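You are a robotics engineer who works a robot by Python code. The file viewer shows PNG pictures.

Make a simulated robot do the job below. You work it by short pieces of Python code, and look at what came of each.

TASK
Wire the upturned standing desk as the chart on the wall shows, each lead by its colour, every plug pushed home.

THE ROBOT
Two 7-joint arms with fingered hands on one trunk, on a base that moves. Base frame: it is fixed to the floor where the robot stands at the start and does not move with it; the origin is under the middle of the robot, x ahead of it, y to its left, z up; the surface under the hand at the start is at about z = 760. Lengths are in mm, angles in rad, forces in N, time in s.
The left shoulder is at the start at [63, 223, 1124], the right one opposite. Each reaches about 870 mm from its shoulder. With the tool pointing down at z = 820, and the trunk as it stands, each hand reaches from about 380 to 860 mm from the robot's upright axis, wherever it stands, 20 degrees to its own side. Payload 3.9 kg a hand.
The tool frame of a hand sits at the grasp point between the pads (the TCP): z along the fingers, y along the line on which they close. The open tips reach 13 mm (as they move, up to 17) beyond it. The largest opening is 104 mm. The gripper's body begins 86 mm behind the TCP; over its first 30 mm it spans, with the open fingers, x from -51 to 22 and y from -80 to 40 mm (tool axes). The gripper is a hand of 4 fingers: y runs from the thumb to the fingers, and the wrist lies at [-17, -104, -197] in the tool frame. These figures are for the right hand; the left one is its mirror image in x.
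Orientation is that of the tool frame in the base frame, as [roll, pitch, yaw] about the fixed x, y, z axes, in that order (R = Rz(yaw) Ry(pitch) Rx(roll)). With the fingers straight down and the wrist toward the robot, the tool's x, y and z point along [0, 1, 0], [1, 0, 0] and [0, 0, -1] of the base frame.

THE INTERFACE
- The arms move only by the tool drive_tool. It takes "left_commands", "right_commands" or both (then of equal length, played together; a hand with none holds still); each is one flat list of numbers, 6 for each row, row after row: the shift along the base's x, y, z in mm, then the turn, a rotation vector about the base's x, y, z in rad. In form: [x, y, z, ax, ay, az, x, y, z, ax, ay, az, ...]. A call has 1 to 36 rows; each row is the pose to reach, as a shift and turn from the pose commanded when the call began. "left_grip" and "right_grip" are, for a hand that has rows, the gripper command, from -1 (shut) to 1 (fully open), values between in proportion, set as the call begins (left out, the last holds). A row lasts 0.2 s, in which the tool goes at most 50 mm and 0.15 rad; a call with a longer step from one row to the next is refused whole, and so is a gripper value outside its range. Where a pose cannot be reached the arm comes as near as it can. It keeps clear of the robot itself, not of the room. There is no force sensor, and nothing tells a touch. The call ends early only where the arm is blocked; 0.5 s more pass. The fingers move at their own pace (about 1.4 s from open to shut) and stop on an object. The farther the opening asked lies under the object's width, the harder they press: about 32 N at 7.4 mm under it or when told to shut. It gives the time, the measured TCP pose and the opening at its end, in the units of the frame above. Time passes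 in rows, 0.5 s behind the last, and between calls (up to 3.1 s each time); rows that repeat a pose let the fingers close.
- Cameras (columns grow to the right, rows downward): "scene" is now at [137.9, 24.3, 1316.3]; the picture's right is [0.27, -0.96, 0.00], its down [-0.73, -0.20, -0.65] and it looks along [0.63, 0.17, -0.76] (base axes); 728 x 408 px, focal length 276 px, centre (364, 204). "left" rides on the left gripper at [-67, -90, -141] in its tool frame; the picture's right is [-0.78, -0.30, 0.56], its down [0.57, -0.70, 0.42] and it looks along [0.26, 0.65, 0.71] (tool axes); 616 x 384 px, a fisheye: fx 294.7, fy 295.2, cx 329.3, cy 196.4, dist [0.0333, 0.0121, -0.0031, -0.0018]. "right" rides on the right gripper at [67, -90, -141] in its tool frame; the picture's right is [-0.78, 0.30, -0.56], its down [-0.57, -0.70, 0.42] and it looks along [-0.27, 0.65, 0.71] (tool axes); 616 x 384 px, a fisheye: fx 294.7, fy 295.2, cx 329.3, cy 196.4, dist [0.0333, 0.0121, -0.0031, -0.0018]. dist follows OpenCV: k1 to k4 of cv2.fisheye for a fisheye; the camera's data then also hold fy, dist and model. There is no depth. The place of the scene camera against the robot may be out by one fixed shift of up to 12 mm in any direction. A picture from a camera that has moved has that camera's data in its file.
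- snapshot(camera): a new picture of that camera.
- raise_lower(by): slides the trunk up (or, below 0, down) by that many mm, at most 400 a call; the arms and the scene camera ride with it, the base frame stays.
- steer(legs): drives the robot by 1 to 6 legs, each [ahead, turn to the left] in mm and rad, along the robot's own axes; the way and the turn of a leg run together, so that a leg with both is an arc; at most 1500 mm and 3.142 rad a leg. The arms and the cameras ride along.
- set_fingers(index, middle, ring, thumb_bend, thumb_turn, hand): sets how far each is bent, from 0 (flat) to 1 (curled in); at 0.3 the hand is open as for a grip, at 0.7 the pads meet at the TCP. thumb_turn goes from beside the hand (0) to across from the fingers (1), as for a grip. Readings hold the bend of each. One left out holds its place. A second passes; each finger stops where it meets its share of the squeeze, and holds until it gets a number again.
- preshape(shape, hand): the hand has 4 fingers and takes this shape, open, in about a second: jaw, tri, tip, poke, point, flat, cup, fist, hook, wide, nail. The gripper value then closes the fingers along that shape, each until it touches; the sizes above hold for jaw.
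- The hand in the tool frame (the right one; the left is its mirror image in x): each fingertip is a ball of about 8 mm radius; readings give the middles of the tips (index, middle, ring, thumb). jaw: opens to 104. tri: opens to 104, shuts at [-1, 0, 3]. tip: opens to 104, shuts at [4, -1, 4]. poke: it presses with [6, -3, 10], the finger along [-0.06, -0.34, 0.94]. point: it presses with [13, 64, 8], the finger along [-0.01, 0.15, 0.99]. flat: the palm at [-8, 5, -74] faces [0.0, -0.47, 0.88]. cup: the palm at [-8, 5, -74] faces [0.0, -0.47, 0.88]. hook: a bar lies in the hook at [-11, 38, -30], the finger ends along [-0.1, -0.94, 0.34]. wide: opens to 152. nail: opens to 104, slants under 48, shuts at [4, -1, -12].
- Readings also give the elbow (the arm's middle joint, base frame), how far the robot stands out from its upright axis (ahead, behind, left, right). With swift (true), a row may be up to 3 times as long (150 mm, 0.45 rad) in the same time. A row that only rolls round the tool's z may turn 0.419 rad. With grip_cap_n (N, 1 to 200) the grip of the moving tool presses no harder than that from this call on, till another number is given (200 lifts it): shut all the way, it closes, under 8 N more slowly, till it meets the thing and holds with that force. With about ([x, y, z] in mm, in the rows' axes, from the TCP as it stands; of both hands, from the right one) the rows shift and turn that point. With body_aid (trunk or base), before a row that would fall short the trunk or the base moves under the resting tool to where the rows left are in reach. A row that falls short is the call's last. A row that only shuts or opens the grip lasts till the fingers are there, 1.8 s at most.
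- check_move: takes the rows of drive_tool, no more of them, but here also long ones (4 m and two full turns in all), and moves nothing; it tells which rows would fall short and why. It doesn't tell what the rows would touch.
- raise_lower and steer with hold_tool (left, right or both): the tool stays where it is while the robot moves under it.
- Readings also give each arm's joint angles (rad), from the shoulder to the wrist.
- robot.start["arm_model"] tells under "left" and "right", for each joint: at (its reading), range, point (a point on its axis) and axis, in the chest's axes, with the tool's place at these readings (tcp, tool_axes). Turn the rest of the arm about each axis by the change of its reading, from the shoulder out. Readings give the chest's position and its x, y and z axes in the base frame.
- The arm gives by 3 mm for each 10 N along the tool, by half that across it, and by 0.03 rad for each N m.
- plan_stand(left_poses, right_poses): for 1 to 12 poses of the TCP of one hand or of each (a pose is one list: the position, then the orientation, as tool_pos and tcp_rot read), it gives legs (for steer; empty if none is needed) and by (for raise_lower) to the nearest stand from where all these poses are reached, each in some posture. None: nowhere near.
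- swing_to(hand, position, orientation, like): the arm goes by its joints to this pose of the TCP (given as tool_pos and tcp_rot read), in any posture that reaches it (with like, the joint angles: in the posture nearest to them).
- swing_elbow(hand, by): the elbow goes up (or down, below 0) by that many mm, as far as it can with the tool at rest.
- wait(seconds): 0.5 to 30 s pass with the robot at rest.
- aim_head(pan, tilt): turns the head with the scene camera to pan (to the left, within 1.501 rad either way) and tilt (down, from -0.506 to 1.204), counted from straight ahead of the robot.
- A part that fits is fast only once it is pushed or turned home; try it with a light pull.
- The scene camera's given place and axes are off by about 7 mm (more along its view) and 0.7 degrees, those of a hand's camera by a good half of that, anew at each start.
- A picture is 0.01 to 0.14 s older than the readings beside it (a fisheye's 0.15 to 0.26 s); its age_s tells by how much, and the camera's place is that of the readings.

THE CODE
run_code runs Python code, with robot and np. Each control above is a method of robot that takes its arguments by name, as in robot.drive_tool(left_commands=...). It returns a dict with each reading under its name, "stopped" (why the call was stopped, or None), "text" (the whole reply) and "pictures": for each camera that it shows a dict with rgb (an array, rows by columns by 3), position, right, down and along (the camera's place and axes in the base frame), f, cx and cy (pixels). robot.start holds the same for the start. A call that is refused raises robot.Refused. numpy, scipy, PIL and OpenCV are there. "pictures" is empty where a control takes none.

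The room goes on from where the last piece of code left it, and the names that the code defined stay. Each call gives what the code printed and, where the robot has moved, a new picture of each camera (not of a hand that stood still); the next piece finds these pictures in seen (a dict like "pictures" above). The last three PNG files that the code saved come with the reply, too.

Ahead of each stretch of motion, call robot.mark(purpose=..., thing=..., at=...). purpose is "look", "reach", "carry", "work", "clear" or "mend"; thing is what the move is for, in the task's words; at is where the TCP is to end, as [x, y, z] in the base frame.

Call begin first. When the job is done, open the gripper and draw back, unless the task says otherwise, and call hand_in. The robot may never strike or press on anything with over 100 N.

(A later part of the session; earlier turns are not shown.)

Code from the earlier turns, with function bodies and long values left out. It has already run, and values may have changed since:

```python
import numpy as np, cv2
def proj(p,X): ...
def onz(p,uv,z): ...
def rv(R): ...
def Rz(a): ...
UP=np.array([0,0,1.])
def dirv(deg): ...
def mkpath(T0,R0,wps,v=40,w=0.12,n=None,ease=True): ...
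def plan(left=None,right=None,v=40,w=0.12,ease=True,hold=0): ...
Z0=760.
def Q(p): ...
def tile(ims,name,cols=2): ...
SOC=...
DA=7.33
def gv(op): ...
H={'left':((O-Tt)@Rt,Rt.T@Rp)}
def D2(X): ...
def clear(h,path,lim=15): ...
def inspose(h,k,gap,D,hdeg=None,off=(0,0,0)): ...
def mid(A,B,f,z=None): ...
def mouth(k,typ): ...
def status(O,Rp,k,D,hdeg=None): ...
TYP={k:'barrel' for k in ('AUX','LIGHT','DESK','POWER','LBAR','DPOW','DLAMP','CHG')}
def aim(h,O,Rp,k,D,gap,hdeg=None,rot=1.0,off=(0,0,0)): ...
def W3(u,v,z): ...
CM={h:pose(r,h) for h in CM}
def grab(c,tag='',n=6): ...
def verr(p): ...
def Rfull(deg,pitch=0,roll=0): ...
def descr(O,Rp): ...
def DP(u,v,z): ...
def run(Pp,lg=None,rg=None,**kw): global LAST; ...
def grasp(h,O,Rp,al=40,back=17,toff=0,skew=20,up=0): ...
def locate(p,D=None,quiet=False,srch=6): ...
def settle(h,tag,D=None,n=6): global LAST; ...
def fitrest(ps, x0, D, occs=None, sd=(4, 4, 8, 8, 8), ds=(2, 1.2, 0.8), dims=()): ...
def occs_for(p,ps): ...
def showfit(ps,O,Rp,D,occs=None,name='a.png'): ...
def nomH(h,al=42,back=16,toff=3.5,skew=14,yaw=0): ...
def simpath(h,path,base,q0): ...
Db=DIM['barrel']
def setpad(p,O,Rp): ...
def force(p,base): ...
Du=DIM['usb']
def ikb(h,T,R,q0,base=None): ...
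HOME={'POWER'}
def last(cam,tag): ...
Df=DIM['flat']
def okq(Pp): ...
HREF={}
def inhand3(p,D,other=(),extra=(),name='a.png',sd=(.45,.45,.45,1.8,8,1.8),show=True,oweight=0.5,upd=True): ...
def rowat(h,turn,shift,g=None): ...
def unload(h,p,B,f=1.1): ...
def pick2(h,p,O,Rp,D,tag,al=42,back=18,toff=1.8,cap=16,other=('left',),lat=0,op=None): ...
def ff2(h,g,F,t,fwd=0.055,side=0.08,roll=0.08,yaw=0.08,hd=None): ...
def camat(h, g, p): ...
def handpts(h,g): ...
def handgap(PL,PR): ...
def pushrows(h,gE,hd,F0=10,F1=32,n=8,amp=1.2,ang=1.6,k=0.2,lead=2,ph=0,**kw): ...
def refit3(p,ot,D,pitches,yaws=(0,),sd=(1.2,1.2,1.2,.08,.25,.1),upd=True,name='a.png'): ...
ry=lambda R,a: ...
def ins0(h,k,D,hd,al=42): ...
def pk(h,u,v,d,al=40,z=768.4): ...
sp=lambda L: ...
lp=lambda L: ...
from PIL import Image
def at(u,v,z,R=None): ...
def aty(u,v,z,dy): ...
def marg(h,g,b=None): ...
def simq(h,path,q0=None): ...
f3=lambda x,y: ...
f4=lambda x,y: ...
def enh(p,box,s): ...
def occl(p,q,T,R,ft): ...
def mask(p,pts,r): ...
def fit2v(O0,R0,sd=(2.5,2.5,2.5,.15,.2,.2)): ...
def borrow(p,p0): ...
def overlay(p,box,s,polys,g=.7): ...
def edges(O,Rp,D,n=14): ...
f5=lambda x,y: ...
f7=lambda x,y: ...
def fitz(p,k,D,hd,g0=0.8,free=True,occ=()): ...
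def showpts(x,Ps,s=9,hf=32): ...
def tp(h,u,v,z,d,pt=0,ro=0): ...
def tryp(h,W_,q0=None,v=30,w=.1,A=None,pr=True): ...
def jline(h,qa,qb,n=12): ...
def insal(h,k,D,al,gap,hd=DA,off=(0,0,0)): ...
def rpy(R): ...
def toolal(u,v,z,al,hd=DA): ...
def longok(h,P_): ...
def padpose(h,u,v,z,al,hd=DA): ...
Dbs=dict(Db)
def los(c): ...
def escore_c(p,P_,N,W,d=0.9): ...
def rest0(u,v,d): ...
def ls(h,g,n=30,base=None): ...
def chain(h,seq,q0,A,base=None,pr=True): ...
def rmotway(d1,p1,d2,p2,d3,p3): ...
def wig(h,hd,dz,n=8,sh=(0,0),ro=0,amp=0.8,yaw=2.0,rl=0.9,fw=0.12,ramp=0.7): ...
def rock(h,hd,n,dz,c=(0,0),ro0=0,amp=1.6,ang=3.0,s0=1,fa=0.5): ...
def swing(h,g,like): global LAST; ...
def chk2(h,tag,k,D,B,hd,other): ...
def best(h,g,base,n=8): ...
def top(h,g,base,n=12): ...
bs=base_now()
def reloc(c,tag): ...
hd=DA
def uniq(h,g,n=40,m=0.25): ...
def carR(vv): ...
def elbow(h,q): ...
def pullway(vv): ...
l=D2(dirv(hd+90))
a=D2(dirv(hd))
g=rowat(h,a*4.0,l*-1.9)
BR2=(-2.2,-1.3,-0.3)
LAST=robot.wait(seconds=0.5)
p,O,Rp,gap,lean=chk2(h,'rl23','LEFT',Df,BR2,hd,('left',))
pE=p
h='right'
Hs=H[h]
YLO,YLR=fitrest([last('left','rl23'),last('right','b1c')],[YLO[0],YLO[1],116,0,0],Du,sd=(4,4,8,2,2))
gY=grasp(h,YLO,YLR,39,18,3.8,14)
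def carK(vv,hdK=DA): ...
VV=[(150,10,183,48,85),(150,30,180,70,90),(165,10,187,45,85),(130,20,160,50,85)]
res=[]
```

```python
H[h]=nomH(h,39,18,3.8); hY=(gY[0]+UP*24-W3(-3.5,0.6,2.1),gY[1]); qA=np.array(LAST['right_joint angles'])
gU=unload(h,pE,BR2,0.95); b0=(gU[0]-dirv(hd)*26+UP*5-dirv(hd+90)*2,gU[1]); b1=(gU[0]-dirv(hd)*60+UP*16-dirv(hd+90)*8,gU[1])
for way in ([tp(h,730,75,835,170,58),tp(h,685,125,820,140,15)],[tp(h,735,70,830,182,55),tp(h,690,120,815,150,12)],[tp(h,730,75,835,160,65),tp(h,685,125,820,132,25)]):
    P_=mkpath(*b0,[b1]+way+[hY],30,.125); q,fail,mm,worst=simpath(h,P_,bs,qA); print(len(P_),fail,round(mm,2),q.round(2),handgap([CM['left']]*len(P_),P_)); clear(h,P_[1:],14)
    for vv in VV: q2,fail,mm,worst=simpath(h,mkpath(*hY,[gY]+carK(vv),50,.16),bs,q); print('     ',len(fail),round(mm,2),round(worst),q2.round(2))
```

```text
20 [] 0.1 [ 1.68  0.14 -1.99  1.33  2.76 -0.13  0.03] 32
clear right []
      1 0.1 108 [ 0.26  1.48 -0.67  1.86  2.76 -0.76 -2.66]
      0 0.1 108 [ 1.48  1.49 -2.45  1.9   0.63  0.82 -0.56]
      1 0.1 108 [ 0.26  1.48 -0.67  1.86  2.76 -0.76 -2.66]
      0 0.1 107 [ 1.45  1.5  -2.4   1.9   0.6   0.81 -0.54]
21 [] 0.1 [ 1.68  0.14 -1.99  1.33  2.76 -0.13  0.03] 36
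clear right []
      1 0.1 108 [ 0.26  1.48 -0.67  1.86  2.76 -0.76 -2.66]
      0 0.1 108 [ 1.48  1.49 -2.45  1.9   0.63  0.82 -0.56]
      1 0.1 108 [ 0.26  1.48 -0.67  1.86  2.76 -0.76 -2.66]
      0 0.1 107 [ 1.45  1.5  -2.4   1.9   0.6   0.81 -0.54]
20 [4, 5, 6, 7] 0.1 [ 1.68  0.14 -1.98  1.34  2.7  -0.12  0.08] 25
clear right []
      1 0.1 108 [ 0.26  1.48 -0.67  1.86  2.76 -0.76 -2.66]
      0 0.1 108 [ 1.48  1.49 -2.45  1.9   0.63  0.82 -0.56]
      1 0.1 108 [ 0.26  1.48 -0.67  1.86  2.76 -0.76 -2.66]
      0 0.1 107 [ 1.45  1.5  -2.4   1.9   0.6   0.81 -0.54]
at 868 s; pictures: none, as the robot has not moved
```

```python
b2=(gU[0]-dirv(hd)*85+UP*45-dirv(hd+90)*12,gU[1]); P_=mkpath(*b0,[b1,b2],25,.125); qb,fail,mm,worst=simpath(h,P_,bs,qA); print(qb.round(2))
gL=(CM['left'][0]+W3(-5,65,15),Rz(np.radians(-8))@CM['left'][1]); tryp('left',[gL]); clear('left',[gL],45)
for seed in ([0.55,0,-0.83,1.4,0.81,-1.02,0.38],[0.9,0.15,-1.3,1.45,1.1,-0.65,0.7]):
    qT,o=ikb(h,*hY,np.array(seed)); J=jline(h,qb,qT,12); print(o,qT.round(2),'elbow',elbow(h,qT),handgap([gL]*len(J),J)); clear(h,J,25)
    print('  ',[D2(g[0]).round().astype(int).tolist() for g in J[::2]],[(round(max(D2(x)[0]+r for x,r in zip(*handpts(h,g_)))),round(min(x[2]-r for x,r in zip(*handpts(h,g_))))) for g_ in J])
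    for vv in VV: q2,fail,mm,worst=simpath(h,mkpath(*hY,[gY]+carK(vv),50,.16),bs,qT); print('     ',len(fail),round(mm,2),round(worst),q2.round(2),elbow(h,q2))
```

```text
[ 1.33  0.51 -1.66  1.64  2.15  0.27 -1.71]
4 fail [] margin 0.44 worst 103 [ 0.29  2.03 -1.13  1.97  0.3   0.9  -0.08]
clear left []
True [ 0.56 -0.04 -0.83  1.39  0.83 -1.05  0.43] elbow [ 285. -106.  940.] 36
clear right []
   [[753, 52, 867], [730, 122, 858], [711, 166, 854], [699, 185, 849], [692, 185, 839], [688, 168, 822], [678, 140, 794]] [(768, 833), (757, 838), (745, 843), (735, 841), (733, 839), (733, 837), (735, 834), (737, 830), (739, 824), (742, 817), (744, 807), (743, 794), (738, 779)]
      0 0.36 108 [-0.14  0.71  0.1   1.95  1.81 -1.26 -2.13] [   7. -219.  957.]
      0 0.27 108 [-0.13  0.97 -0.04  1.93  2.04 -1.05 -2.21] [ -12. -264. 1011.]
      0 0.36 108 [-0.14  0.68  0.12  1.95  1.79 -1.29 -2.12] [  10. -214.  952.]
      0 0.28 107 [-0.14  0.88  0.02  1.94  1.96 -1.12 -2.17] [  -8. -249.  991.]
True [ 0.91  0.23 -1.26  1.44  1.15 -0.69  0.72] elbow [ 326. -191. 1009.] 85
clear right []
   [[753, 52, 867], [733, 91, 851], [713, 119, 837], [695, 137, 825], [683, 145, 814], [677, 146, 805], [678, 140, 794]] [(768, 833), (758, 837), (748, 836), (740, 828), (738, 822), (736, 815), (735, 810), (733, 804), (732, 799), (735, 795), (736, 790), (737, 785), (738, 779)]
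      0 0.36 108 [ 0.01  1.32 -0.33  1.9   2.46 -0.83 -2.44] [  -3. -314. 1095.]
      0 0.1 108 [ 0.23  1.47 -0.63  1.86  2.74 -0.76 -2.64] [  17. -333. 1139.]
      0 0.39 108 [-0.01  1.28 -0.29  1.9   2.41 -0.85 -2.41] [  -6. -310. 1086.]
      0 0.1 107 [ 0.26  1.48 -0.67  1.86  2.76 -0.76 -2.66] [  19. -334. 1144.]
at 868 s; pictures: none, as the robot has not moved
```

```python
PR=[gU,(gU[0]-dirv(hd+90)*1.0,gU[1])]+mkpath(*gU,[b0],10,.13,ease=False)+mkpath(*b0,[b1,b2],25,.125); PL=mkpath(*CM['left'],[gL],n=len(PR)); assert okq({'left':PL,'right':PR}) is True
robot.mark(purpose='clear',thing='let go of the red plug in CONTROL LEFT',at=[float(x) for x in b2[0]])
run(plan(right=[gU],v=6,ease=False)); run({'left':PL,'right':PR},rg=gv(24)); HOME.add('LEFT')
p=locate(grab(h,'y20',6),quiet=True); fitz(p,'LEFT',Df,DA); fitz(p,'RIGHT',Df,DA)
qb=np.array(LAST['right_joint angles']); J=jline(h,qb,qT,12); print(handgap([gL]*len(J),J),[round(min(x[2]-r for x,r in zip(*handpts(h,g_)))) for g_ in J]); clear(h,J,20); assert handgap([gL]*len(J),J)>40
robot.mark(purpose='reach',thing='free plug of the yellow lead',at=[float(x) for x in gY[0]])
swing(h,hY,qT); LAST=robot.wait(seconds=0.5)
p=settle(h,'y21'); oc=occs_for(p,[p]); O,Rp=fitrest([p],[YLO[0],YLO[1],122,0,0],Du,oc,sd=(4,4,8,2,1.5)); showfit([p],O,Rp,Du,oc)
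```

```text
right pos [822.5 169.9 824.3] err [-0.03 -0.37  2.16] rot err mrad [-1. -4.  2.] open 11.1 idx [ 7.2 13.   4.1] thumb [  0.5 -14.8   2.5] elbow [405.9, -117.6, 1084.6] q [1.279, 0.141, -1.792, 1.047, 1.388, 0.354, -0.871] chest z 1175.2
left pos [701.9 336.2 931.5] err [-1.08 -1.1  -0.88] rot err mrad [-0. -3.  3.] open 27.7 idx [-9.  20.2  3.8] thumb [  1.  -22.6   3.5] elbow [420.5, 602.9, 1284.0] q [0.283, 2.042, -1.126, 1.979, 0.312, 0.901, -0.094] chest z 1175.0
right pos [739.4 148.  867.7] err [-0.35  0.48  0.56] rot err mrad [-2. -1.  4.] open 26.1 idx [ 8.9 20.9  4.4] thumb [ -0.5 -20.6   3. ] elbow [379.9, -210.3, 1136.3] q [1.349, 0.508, -1.677, 1.653, 2.152, 0.283, -1.689] chest z 1175.0
y20 LEFT gap 0.38 side -0.23 lean 0.5 yaw 19.5
y20 RIGHT gap 0.29 side -0.14 lean 0.3 yaw 11.7
83 [835, 840, 838, 830, 823, 817, 811, 806, 801, 796, 790, 785, 779]
clear right []
right pos [654.6 225.9 794.6] err [ 0.68 -0.52  0.14] rot err mrad [ 4.  4. -1.] open 26.1 idx [ 8.9 20.9  4.4] thumb [ -0.5 -20.6   3. ] elbow [342.6, -147.9, 1005.6] q [0.892, 0.227, -1.241, 1.447, 1.136, -0.705, 0.71] chest z 1176.7
None
locate right 215 med px 0.1 1 dev [-1.2 -2.   0.3  1.8 -0.3 -0.4] sd [0.1  0.07 0.1 ]
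vis-cmd (u,v,z) [-3.74  0.74  2.11] rot mrad [ 5.3  1.9 -0.2]
O [639.35 247.08 768.43] desk [665.65 163.49 768.43] dir 118.7 pitch(nose down) -0.0 roll -0.3
score 56.0 {}
at 875 s; pictures: scene, right, left, a.png
```

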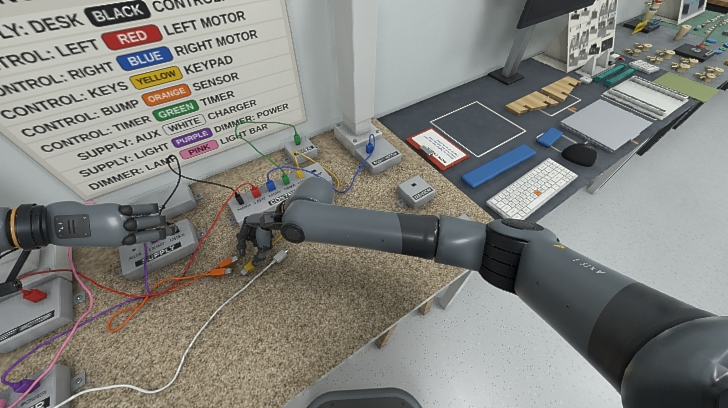

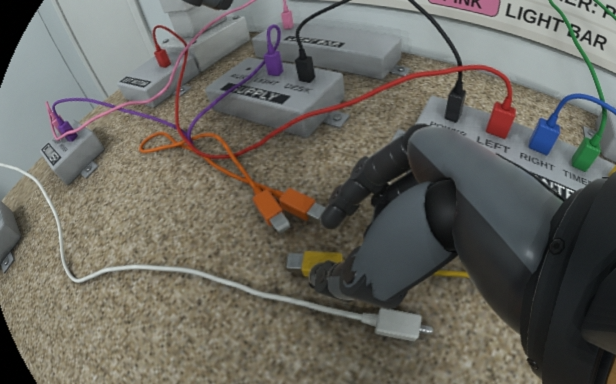

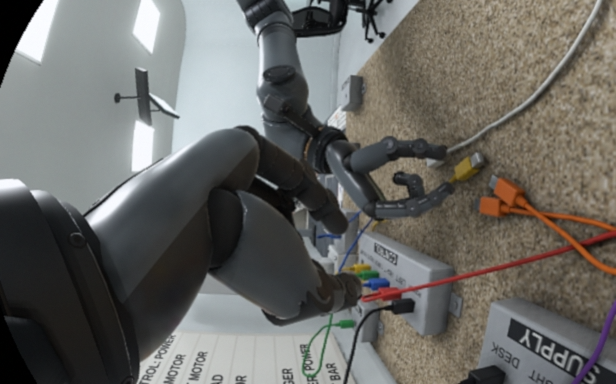

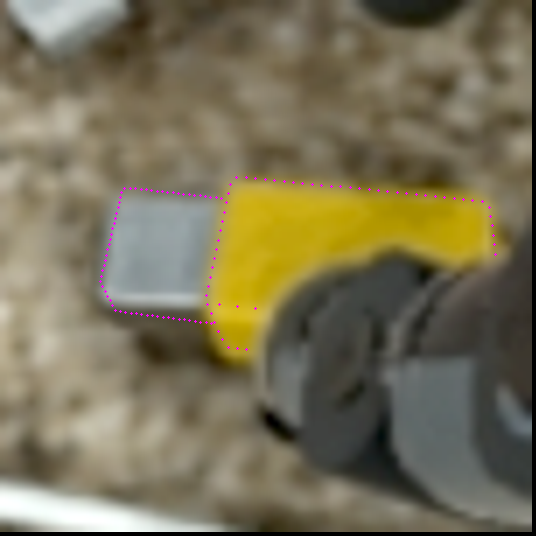

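```python
pl=locate(grab('left','y21',8),quiet=True); ps=[p,pl]; oc=occs_for(p,ps); O,Rp=fitrest(ps,[O[0]-.5,O[1]-.3,121,0,0],Du,oc,sd=(4,4,8,2,1.5))
print([((onz(Q(p),np.array(uv,float),Z0+2)-O)@Rp).round(1) for uv in ((270,296),(300,305),(330,311),(360,316))])
Rp=Rfull(descr(O,Rp)[0],0,2.0)
p,O2,R2=pick2(h,p,O,Rp,Du,'y22',40,back=18.5,toff=2.8,cap=19,other=('left',),lat=-1.0,op=24)
```

```text
O [638.26 246.35 768.42] desk [664.47 162.9  768.42] dir 122.0 pitch(nose down) 0.8 roll -0.6
score 55.3 {}
[array([21.9, 25.6, -3.7]), array([-0.7, 30.2, -4. ]), array([-21.9,  32.8,  -4.2]), array([-42.4,  35.2,  -4.5])]
O [638.26 246.35 768.42] desk [664.47 162.9  768.42] dir 122.0 pitch(nose down) 0.8 roll -0.6
shift [  0.75  -0.67 -25.17] turn [-1.06  2.96 -0.25]
right pos [656.4 227.7 770.8] err [0.81 1.32 1.54] rot err mrad [ 1. -2. -3.] open 26.1 idx [ 8.4 19.1  4.5] thumb [ -0.5 -20.6   3. ] elbow [351.2, -133.1, 1003.3] q [0.899, 0.175, -1.253, 1.344, 1.182, -0.716, 0.674] chest z 1176.8
right pos [654.8 225.6 771.1] err [ 0.05 -0.25  1.8 ] rot err mrad [-1.  1. -5.] open 13.1 idx [ 7.9 11.8  4. ] thumb [  0.2 -14.7   2. ] elbow [351.0, -133.3, 1006.9] q [0.897, 0.18, -1.253, 1.351, 1.18, -0.721, 0.679] chest z 1176.5
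right pos [653.8 226.6 771.1] err [-0.95  0.75  1.8 ] rot err mrad [-1.  1. -5.] open 10.2 idx [ 8.1 10.6  3.9] thumb [ -1.4 -13.8   1.9] elbow [351.0, -133.3, 1006.9] q [0.897, 0.178, -1.253, 1.353, 1.18, -0.721, 0.681] chest z 1176.5
locate right 205 med px 0.09 {'AUX': [-0.3, 0.1]} dev [-1.9  0.1  1.2  0.8 -0.6  0.4] sd [0.09 0.07 0.1 ]
vis-cmd (u,v,z) [-4.34  1.63  4.03] rot mrad [ 1.1  4.  -4.2]
O [638.33 245.93 768.92] desk [664.49 162.48 768.92] dir 125.0 pitch(nose down) -0.1 roll -0.4
PAD [[-16.75 -11.59   4.58]
 [-18.64  14.6    4.56]]
at 879 s; pictures: scene, right, a.png
```

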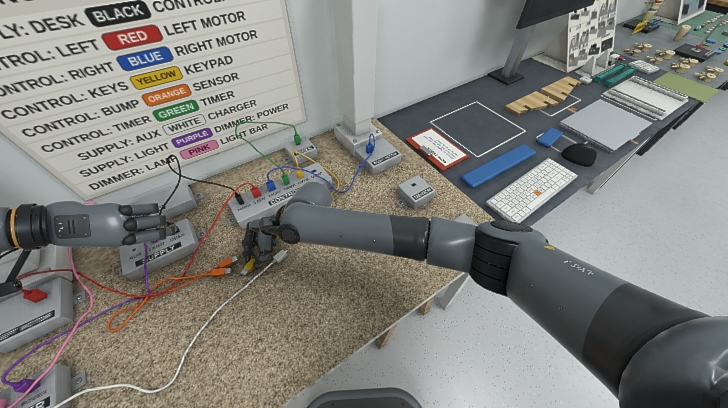

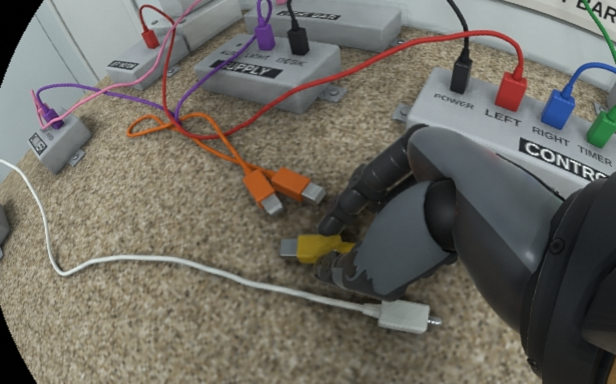

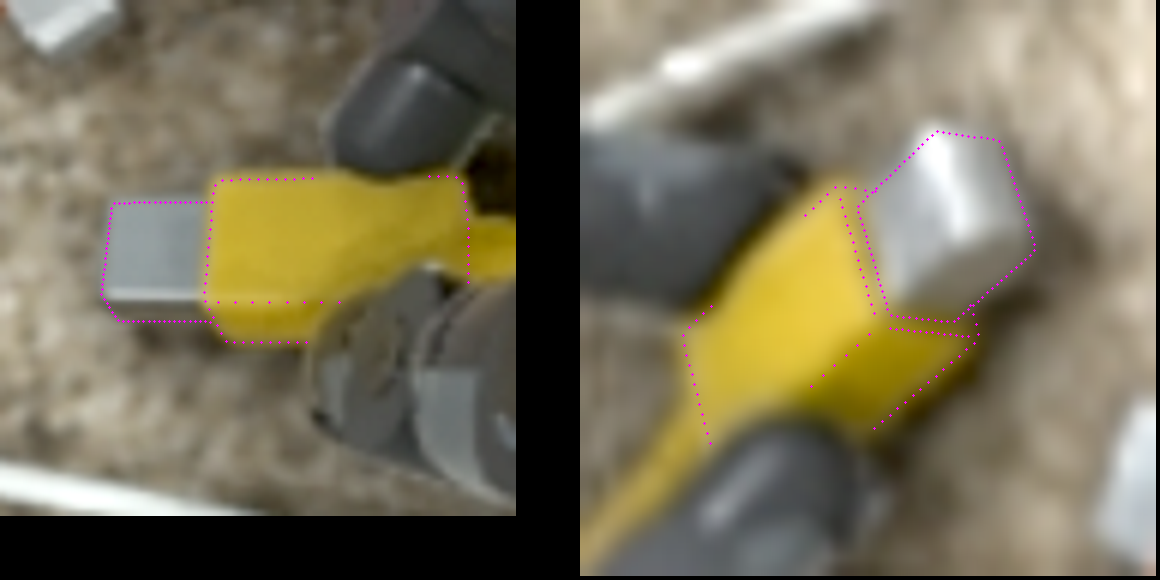

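```python
BR=(-3.0,-1.0,0.5); hd=DA; gH=inspose(h,'KEYPAD',9,Du,hd); gH=(gH[0]-W3(*BR),gH[1])
W_=[tp(h,668,155,805,127,3),tp(h,640,40,850,160,10),tp(h,560,-130,872,185,45),tp(h,478,-268,858,187,85),(gH[0]+UP*12,gH[1]),gH]
PRk,q,fail,mm=tryp(h,W_,v=32,w=.125); clear(h,PRk[2:],20)
X=SOC['KEYPAD']+UP*3; Xs,rs=handpts('right',gH); qL=np.array(LAST['left_joint angles'])
for P3,d,al in (((660,10,870),-100,45),((670,0,860),-110,50),((650,-20,860),-95,55),((680,20,850),-120,50)):
    Wg=grasp('left',DP(*P3),Rfull(d),al,0,0,14); c=camat('left',Wg,pl); L=np.linalg.norm(X-c['position'])
    print(P3,d,al,'cam',D2(c['position']).round(),proj(c,X).round(),round(L),'los %.0f'%los(c['position']),handgap([Wg],[gH])); ls('left',Wg,14)
```

```text
21 fail [] margin 0.37 worst 122 [-0.06  1.2  -0.22  1.9   2.34 -0.86 -2.32]
clear right []
(660, 10, 870) -100 45 cam [ 601.   74. 1029.] [606. 329.] 452 los 20 324
    [ 0.33  1.31 -1.01  2.29  0.08 -0.72  2.35] 0.22
    [-0.1   0.73 -0.49  2.29  0.25 -0.97  1.6 ] 0.22
(670, 0, 860) -110 50 cam [ 630.   85. 1014.] [583. 300.] 464 los 21 322
    [-0.11  0.23  0.09  1.94 -2.33  1.12 -2.61] 0.39
(650, -20, 860) -95 55 cam [ 592.   64. 1009.] [563. 369.] 432 los 20 293
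    [-0.24  0.23 -0.05  2.09 -2.58  0.92 -2.2 ] 0.28
    [-0.31 -0.2  -0.26  2.21  0.12 -1.06  0.89] 0.2
(680, 20, 850) -120 50 cam [ 655.  111. 1004.] [578. 253.] 490 los 21 343
    [-0.07  0.53 -0.18  2.11  0.89 -1.04  0.8 ] 0.41
    [ 0.44  1.38 -1.06  2.11  0.7  -0.24  1.68] 0.4
    [ 0.24  1.26 -0.78  2.13  0.9  -0.4   1.39] 0.38
    [ 0.21  1.24 -0.74  2.13  0.92 -0.42  1.35] 0.38
    [ 0.29  1.25 -0.76  1.79 -1.39  0.37 -2.62] 0.38
    [ 1.68  1.3  -2.27  2.11  2.43  0.25  0.44] 0.29
at 879 s; pictures: none, as the robot has not moved
```

```python
assert okq({h:PRk}) is True
robot.mark(purpose='carry',thing='yellow plug to KEYPAD',at=[float(x) for x in inspose(h,'KEYPAD',0,Du,hd)[0]])
run({h:PRk})
p=settle(h,'y23',Du); pl=locate(grab('left','y23',8)); s=locate(grab('scene','y23',4))
O,Rp=refit3(p,[pl],Du,(-20,-10,0,10)); status(O,Rp,'KEYPAD',Du,hd)
```

```text
right pos [ 499.6 -231.9  839.7] err [ 0.87 -0.02 -1.37] rot err mrad [ 3. -2.  0.] open 10.5 idx [ 8.2 12.   3.4] thumb [  1.2 -13.9   2.5] elbow [26.6, -294.2, 1053.9] q [-0.084, 1.162, -0.178, 1.904, 2.288, -0.894, -2.292] chest z 1175.9
locate right 94 med px 0.14 {} dev [ 0.4 -2.7 -1.8 -0.4 -2.3 -0.6] sd [0.14 0.16 0.19]
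vis-cmd (u,v,z) [-2.2  -2.07 -0.64] rot mrad [ 2.6 -1.4 -0. ]
locate left 322 med px 0.14 0 dev [-1.1 -1.4  1.1  1.2 -0.   2. ] sd [0.11 0.07 0.12]
locate scene 444 med px 0.07 0 dev [-0.7  2.9  0.4  2.   0.8  1.2] sd [0.36 0.32 0.24]
57.8 [  2. -10.  -0.] [array([-17.7, -12.1,   5.4]), array([-16.8,  14.8,   5.4])]
57.2 [ 2. -4. -3.] [array([-17.3, -12.2,   5.2]), array([-17.6,  14.6,   5. ])]
53.9 [ 2. -3. -4.] [array([-17.3, -12.1,   5.5]), array([-17.9,  14.8,   5.8])]
53.4 [  3. -19.   4.] [array([-18.3, -11.4,   6.9]), array([-15.4,  15.3,   5.8])]
O [ 498.27 -232.    816.97] desk [ 464.6  -293.68  816.97] dir -175.9 pitch(nose down) 80.4 roll -1.5
tip - socket (u,v,z) [-3.9  -0.06  6.96] tilt about (u,v,z) deg [ 0.39  9.59 -1.78]
at 884 s; pictures: scene, right, a.png
```

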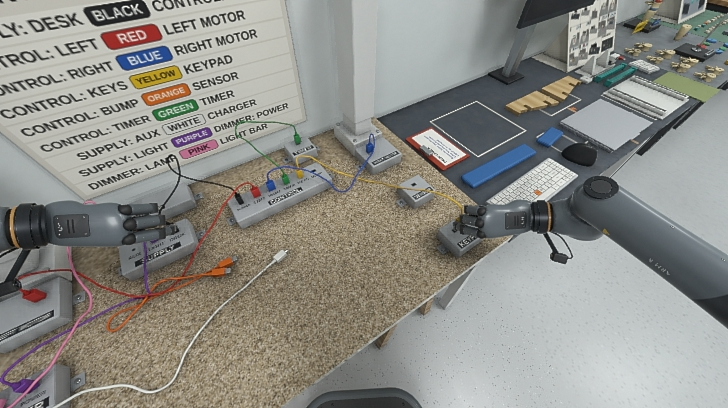

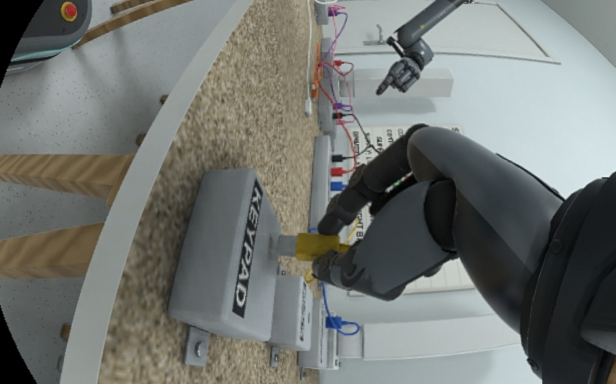

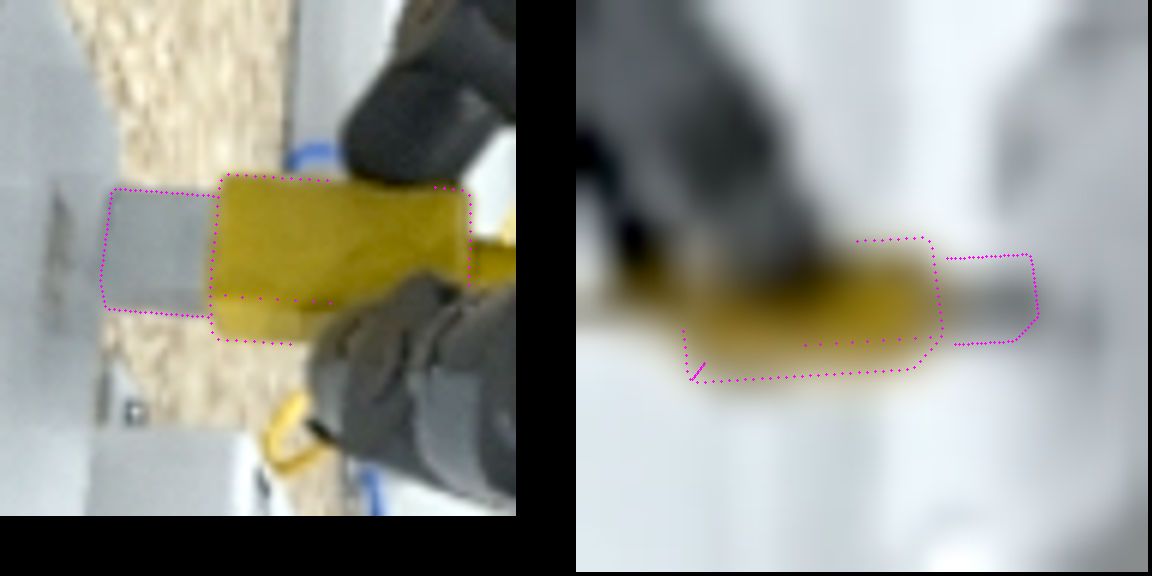

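```python
HREF[h]=H[h]; setpad(p,O,Rp)
O,Rp=inhand3(p,Du,other=[pl],sd=(.8,.8,.8,3,6,3),show=False,oweight=.7); status(O,Rp,'KEYPAD',Du,hd)
g=aim(h,O,Rp,'KEYPAD',Du,3.2,hd,rot=0.85); clear(h,[g,(g[0]-UP*15,g[1])],20); tryp(h,[g,(g[0]-UP*15,g[1])],v=5,w=.05)
run(plan(right=[g],v=4,w=.06)); LAST=robot.wait(seconds=0.5)
p=settle(h,'y24',Du); pl=locate(grab('left','y24',12),quiet=True); s=locate(grab('scene','y24',6),quiet=True)
O,Rp=inhand3(p,Du,other=[pl],extra=mouth('KEYPAD',TYP['KEYPAD']),sd=(1,1,1,3,6,3),oweight=.8); status(O,Rp,'KEYPAD',Du,hd)
```

```text
PAD [[-17.75 -12.06   5.44]
 [-16.77  14.76   5.37]]
starts [(97.4, 0.7), (97.4, 0.7), (97.4, 0.7)] pivot shift [ 0.08  0.01 -0.06] turn [-0.37  0.69 -0.43]
tip - socket (u,v,z) [-3.5   0.17  6.9 ] tilt about (u,v,z) deg [ 0.84  8.89 -1.45]
clear right [(10.4, ('thIP', 'KEYPAD'), 1), (18.8, ('idxDIP', 'KEYPAD'), 1)]
8 fail [] margin 0.50 worst 113 [-0.11  1.04 -0.15  1.82  2.31 -0.96 -2.5 ]
right pos [ 497.4 -232.3  838.1] err [-0.09 -0.52  0.77] rot err mrad [-4. -0. -2.] open 10.5 idx [ 8.2 12.   3.4] thumb [  1.5 -14.8   3.3] elbow [17.2, -276.9, 1031.6] q [-0.136, 1.068, -0.117, 1.864, 2.32, -0.949, -2.47] chest z 1175.9
locate right 0 med px 0.0 {} dev [0. 0. 0. 0. 0. 0.] sd [1.2 1.2 1.2]
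vis-cmd (u,v,z) [-1.96 -0.11  1.86] rot mrad [-3.6  0.7 -1.8]
starts [(103.8, 2.9), (104.3, 5.4), (104.4, 5.3)] pivot shift [ 0.38  0.05 -0.03] turn [-0.17  5.29 -2.71]
tip - socket (u,v,z) [2.33 2.84 6.17] tilt about (u,v,z) deg [ 2.02 -3.17 -0.56]
at 886 s; pictures: scene, right, a.png
```

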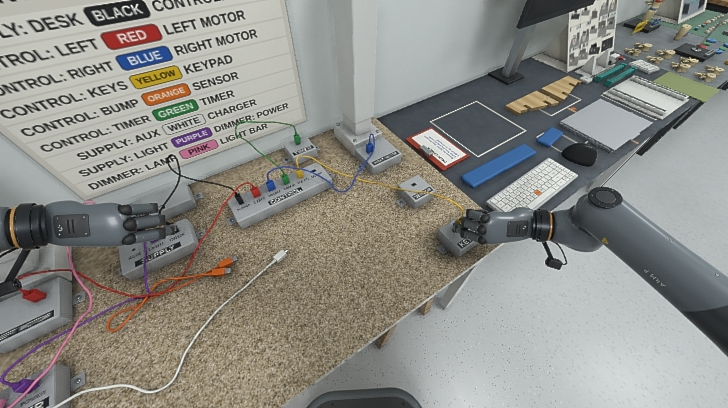

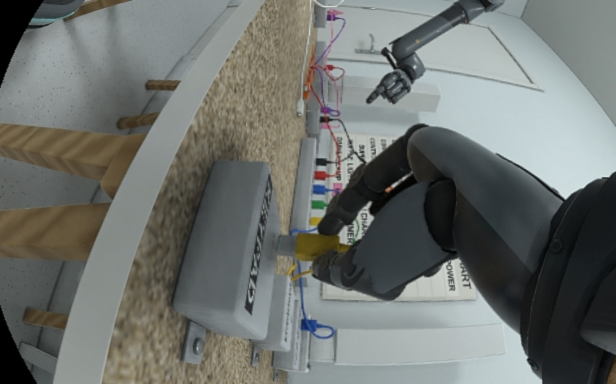

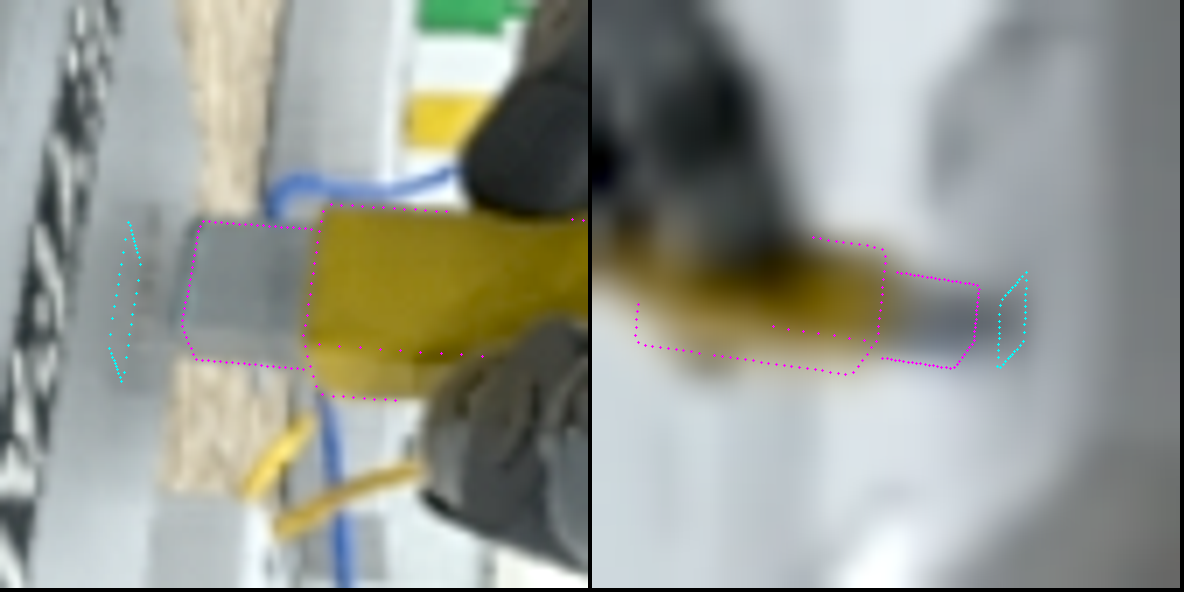

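```python
p23=last('right','y23'); print(p23['fn']*[1,1,1,1e3,1e3,1e3])
p['fn']=p23['fn'].copy(); verr(p)
O,Rp=inhand3(p,Du,other=[pl],extra=mouth('KEYPAD',TYP['KEYPAD']),sd=(1,1,1,3,6,3),oweight=.8); status(O,Rp,'KEYPAD',Du,hd)
```

```text
[-1.97 -2.32  0.42 -0.38 -2.33 -0.58]
vis-cmd (u,v,z) [-1.84 -2.96  0.4 ] rot mrad [-4.2 -1.6 -2.4]
starts [(104.1, 0.9), (104.1, 1.4), (104.1, 2.4)] pivot shift [-0.   -0.   -0.13] turn [-0.69  0.93 -0.61]
tip - socket (u,v,z) [ 0.41 -0.96  4.59] tilt about (u,v,z) deg [-0.07  1.08 -0.06]
at 886 s; pictures: a.png
```

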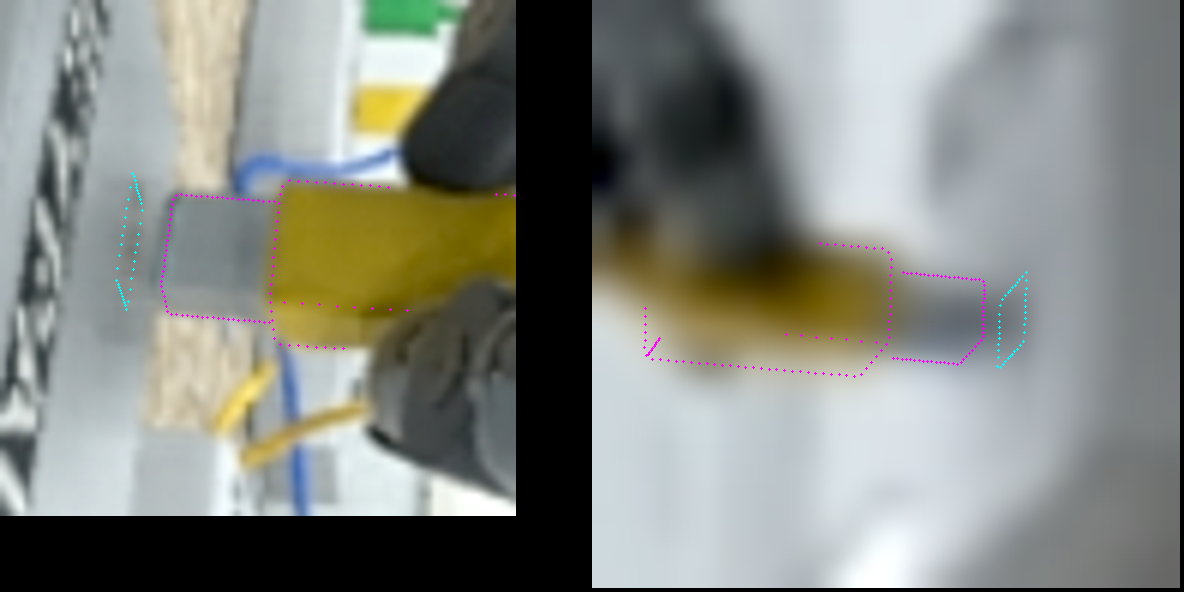

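```python
import inspect
p23=last('right','y23')
print(p23.keys())
print(D2(O), Rp)
```

```text
dict_keys(['position', 'right', 'down', 'along', 'f', 'cx', 'cy', 'fy', 'dist', 'model', 'age_s', 'rgb', 'cam', 'tag', 'cm', 'r', 'fn', 'mask', 'obs', 'dev', 'fim'])
[ 467.18 -294.45  814.77] [[-0.02  0.13 -0.99]
 [-0.   -0.99 -0.13]
 [-1.    0.    0.02]]
at 886 s; pictures: none, as the robot has not moved
```

```python
FIXF={'right':p23}
_settle0=settle
def settle(h,tag,D=None,n=6):
    if h in FIXF:
        p=locate(grab(h,tag,n),D,quiet=True); borrow(p,FIXF[h]); verr(p); return p
    return _settle0(h,tag,D,n)
g1=aim(h,O,Rp,'KEYPAD',Du,1.5,hd)
g2=(g1[0]-UP*5.5,g1[1])
print(D2(g1[0]-CM[h][0]), np.degrees(rv(g1[1]@CM[h][1].T)))
robot.mark(purpose='work',thing='push the yellow plug into KEYPAD',at=[float(x) for x in g2[0]-UP*8])
run({h:[g1,g1,mid(g1,g2,.33),mid(g1,g2,.66),g2,g2]})
LAST=robot.wait(seconds=0.5)
p=settle(h,'y25',Du); B=(-2.0,-2.4,0); F=force(p,B); pl=locate(grab('left','y25',8),quiet=True)
O,Rp=inhand3(p,Du,other=(pl,),extra=mouth('KEYPAD','usb') if False else ()); status(O,Rp,'KEYPAD',Du,hd)
```

```text
[-1.06  0.91 -3.15] [ 0.21 -1.07  0.06]
right pos [ 496.  -231.   829.7] err [-0.31  0.02  1.02] rot err mrad [-1.  1. -2.] open 11.3 idx [ 8.2 12.   3.4] thumb [ -1.1 -13.4   1.8] elbow [17.0, -271.6, 1023.2] q [-0.141, 1.037, -0.119, 1.841, 2.318, -0.965, -2.508] chest z 1175.9
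vis-cmd (u,v,z) [-1.66 -2.38  1.42] rot mrad [-1.2 -3.  -4.9]
give [0.34 0.02 1.42] force on hand (u,v,z) [4. 0. 9.]
starts [(82.4, -2.2), (82.0, 0.4), (80.6, 8.0)] pivot shift [-0.51  0.41 -0.01] turn [-0.55 -2.16  2.85]
tip - socket (u,v,z) [-1.47 -1.5  -2.7 ] tilt about (u,v,z) deg [-3.27  3.03 -0.26]
at 888 s; pictures: scene, right, a.png
```

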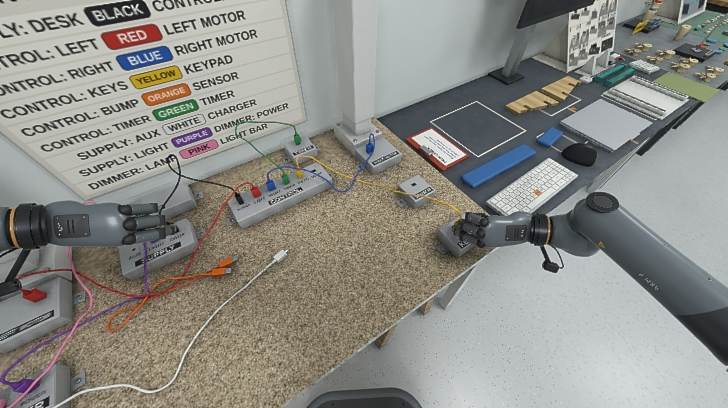

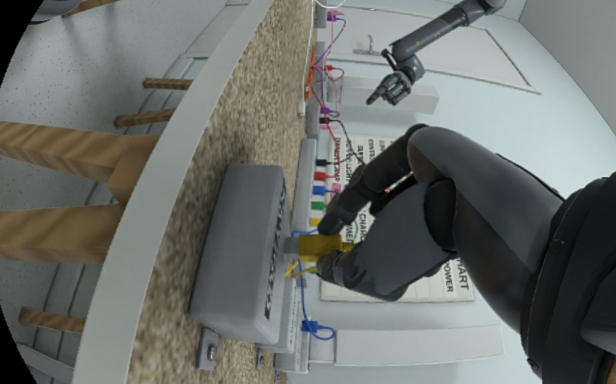

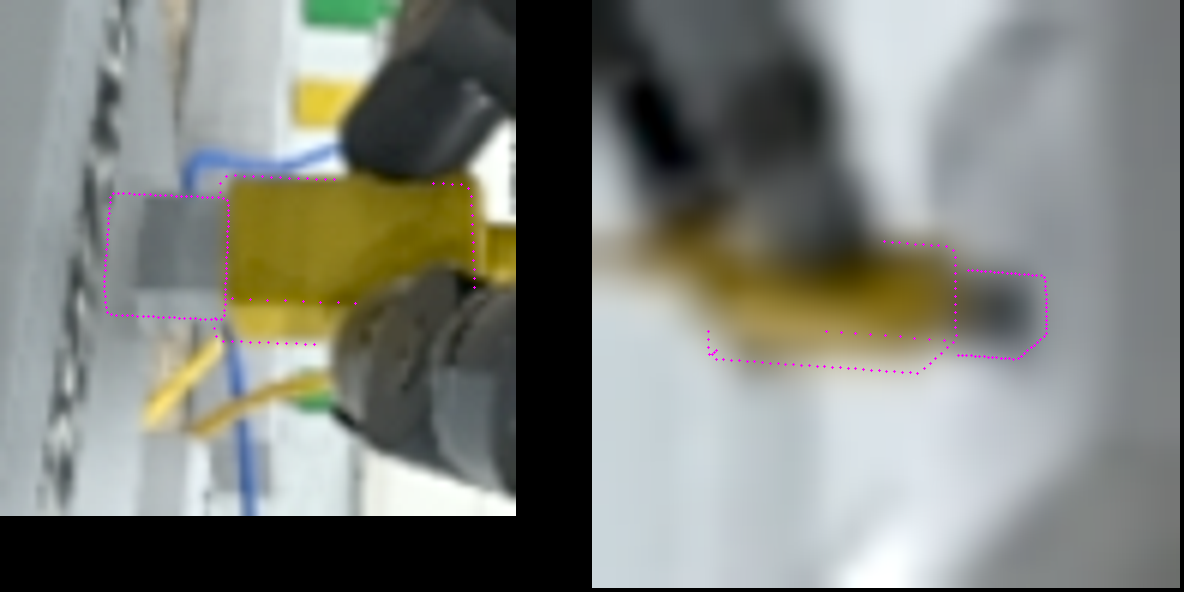

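```python
gE=(CM[h][0]-UP*7.6,CM[h][1])
rows=pushrows(h,gE,hd,F0=8,F1=19,n=8,amp=0.9,ang=1.4,lead=4)
print(okq({h:rows}))
run({h:rows},grip_cap_n=22,rg=-1)
LAST=robot.wait(seconds=0.5)
p,O,Rp,gap,lean=chk2(h,'y26','KEYPAD',Du,B,hd,('left',))
```

```text
True
right pos [ 498.2 -231.6  821.1] err [0.64 0.91 3.82] rot err mrad [ 6. -2.  4.] open 10.4 idx [ 8.2 12.   3.4] thumb [ -1.3 -11.9   1.9] elbow [21.7, -268.8, 1014.2] q [-0.136, 1.009, -0.129, 1.805, 2.33, -0.97, -2.519] chest z 1175.2
vis-cmd (u,v,z) [-3.42 -2.79  4.72] rot mrad [ 2.9 -5.1  1.1]
give [-1.42 -0.39  4.72] force on hand (u,v,z) [ 1. -2. 25.]
pads [array([-5.6, 10.8, 18.8]), array([ -5.5, -15. ,  20.2])]
KEYPAD y26 GAP 3.05 offset [ 0.07 -0.21] lean [0.73 0.34 1.61] score 65
[array([-15.6, -11.4,   5.5]), array([-17.3,  14.3,   6.1])] lean fwd/left [ 0.2 -0.8]
at 892 s; pictures: scene, right, a.png
```

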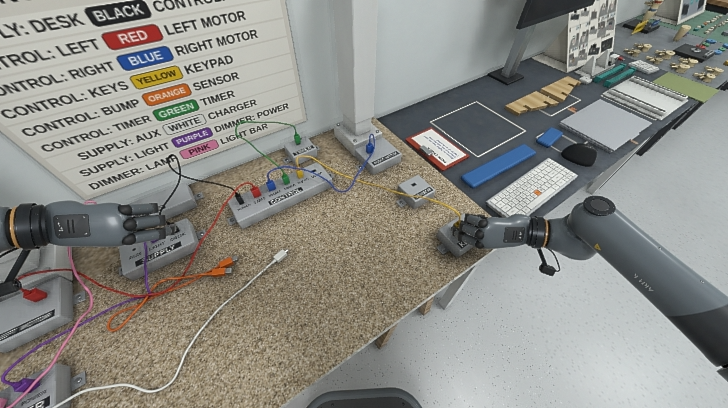

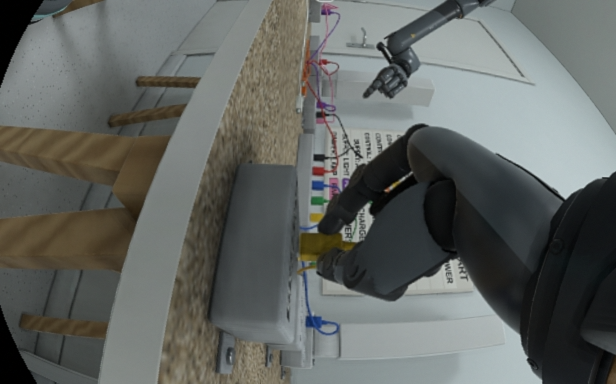

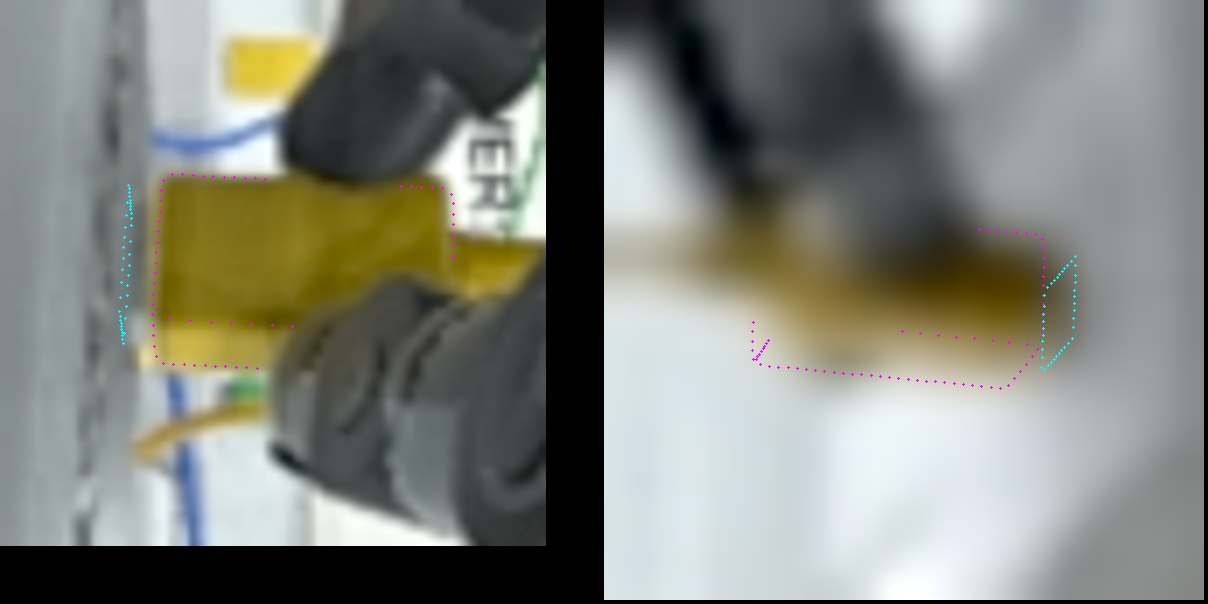

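```python
run({h:rock(h,hd,6,3.6,c=(0.2,0),amp=1.3,ang=2.4)},grip_cap_n=26,rg=-1)
LAST=robot.wait(seconds=0.5)
p,O,Rp,gap,lean=chk2(h,'y27','KEYPAD',Du,B,hd,('left',))
```

```text
right pos [ 497.3 -232.3  818.2] err [-0.46  0.19  4.52] rot err mrad [ 0. -3.  0.] open 9.2 idx [ 8.2 12.   3.4] thumb [ -1.3 -11.9   1.9] elbow [25.3, -269.0, 1019.7] q [-0.131, 1.016, -0.141, 1.799, 2.337, -0.96, -2.529] chest z 1177.5
vis-cmd (u,v,z) [-1.73 -2.14  5.95] rot mrad [-0.3 -4.7 -1.1]
give [0.27 0.26 5.95] force on hand (u,v,z) [10.  2. 35.]
pads [array([-3.7, 11.4, 16.4]), array([ -3.6, -14.3,  17.8])]
KEYPAD y27 GAP 0.29 offset [ 0.07 -0.2 ] lean [1.69 0.46 1.23] score 65
[array([-15.7, -12.3,   3.7]), array([-17.9,  13.4,   4.2])] lean fwd/left [ 0.2 -1.7]
at 895 s; pictures: scene, a.png
```

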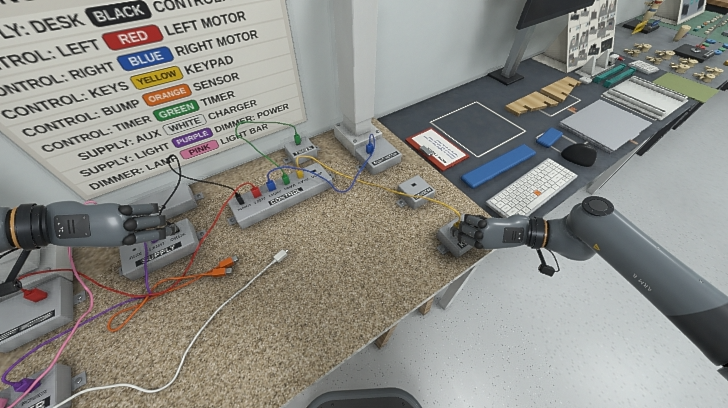

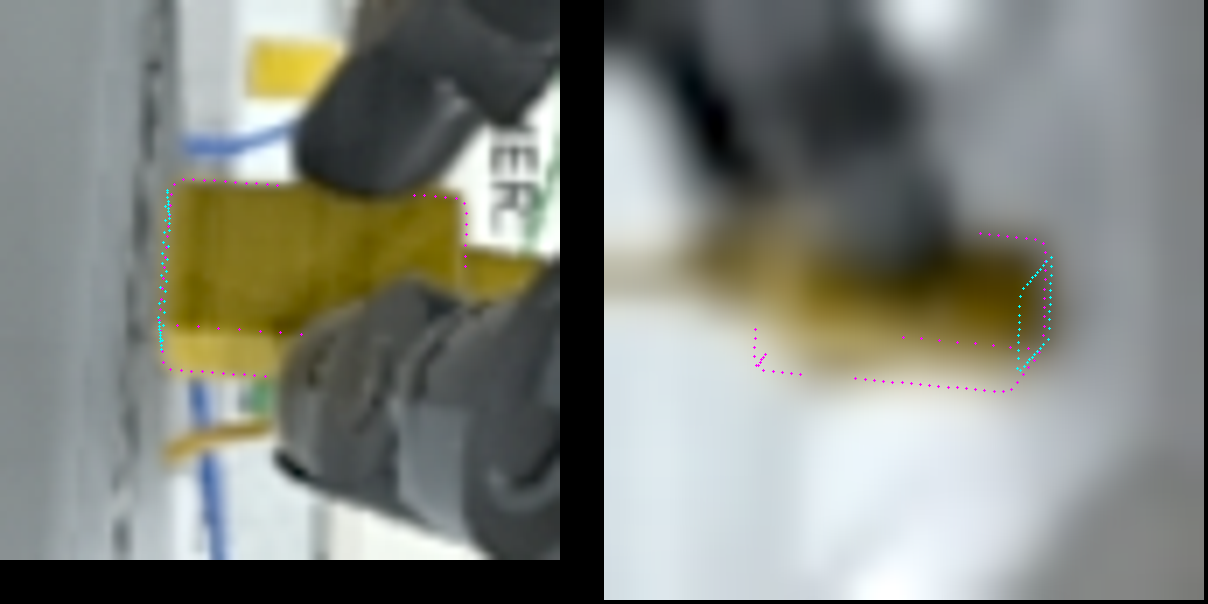

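```python
q=Q(p); print(D2(q['position']), D2(SOC['KEYPAD']))
c=proj(q,SOC['KEYPAD']); box=(int(c[0])-40,int(c[1])-40,int(c[0])+60,int(c[1])+40)
pp=last('right','y26')
tile([enh(pp,box,9),enh(p,box,9)],'a.png',2)
print(Du)
```

```text
[ 290.21 -370.93  808.34] [ 466.54 -293.51  798.38]
{'L': 27.2, 'W': 15, 'T': 12.4, 'l': 11.8, 'w': 11.4, 't': 7.7, 'rho': 1.2}
at 895 s; pictures: a.png
```

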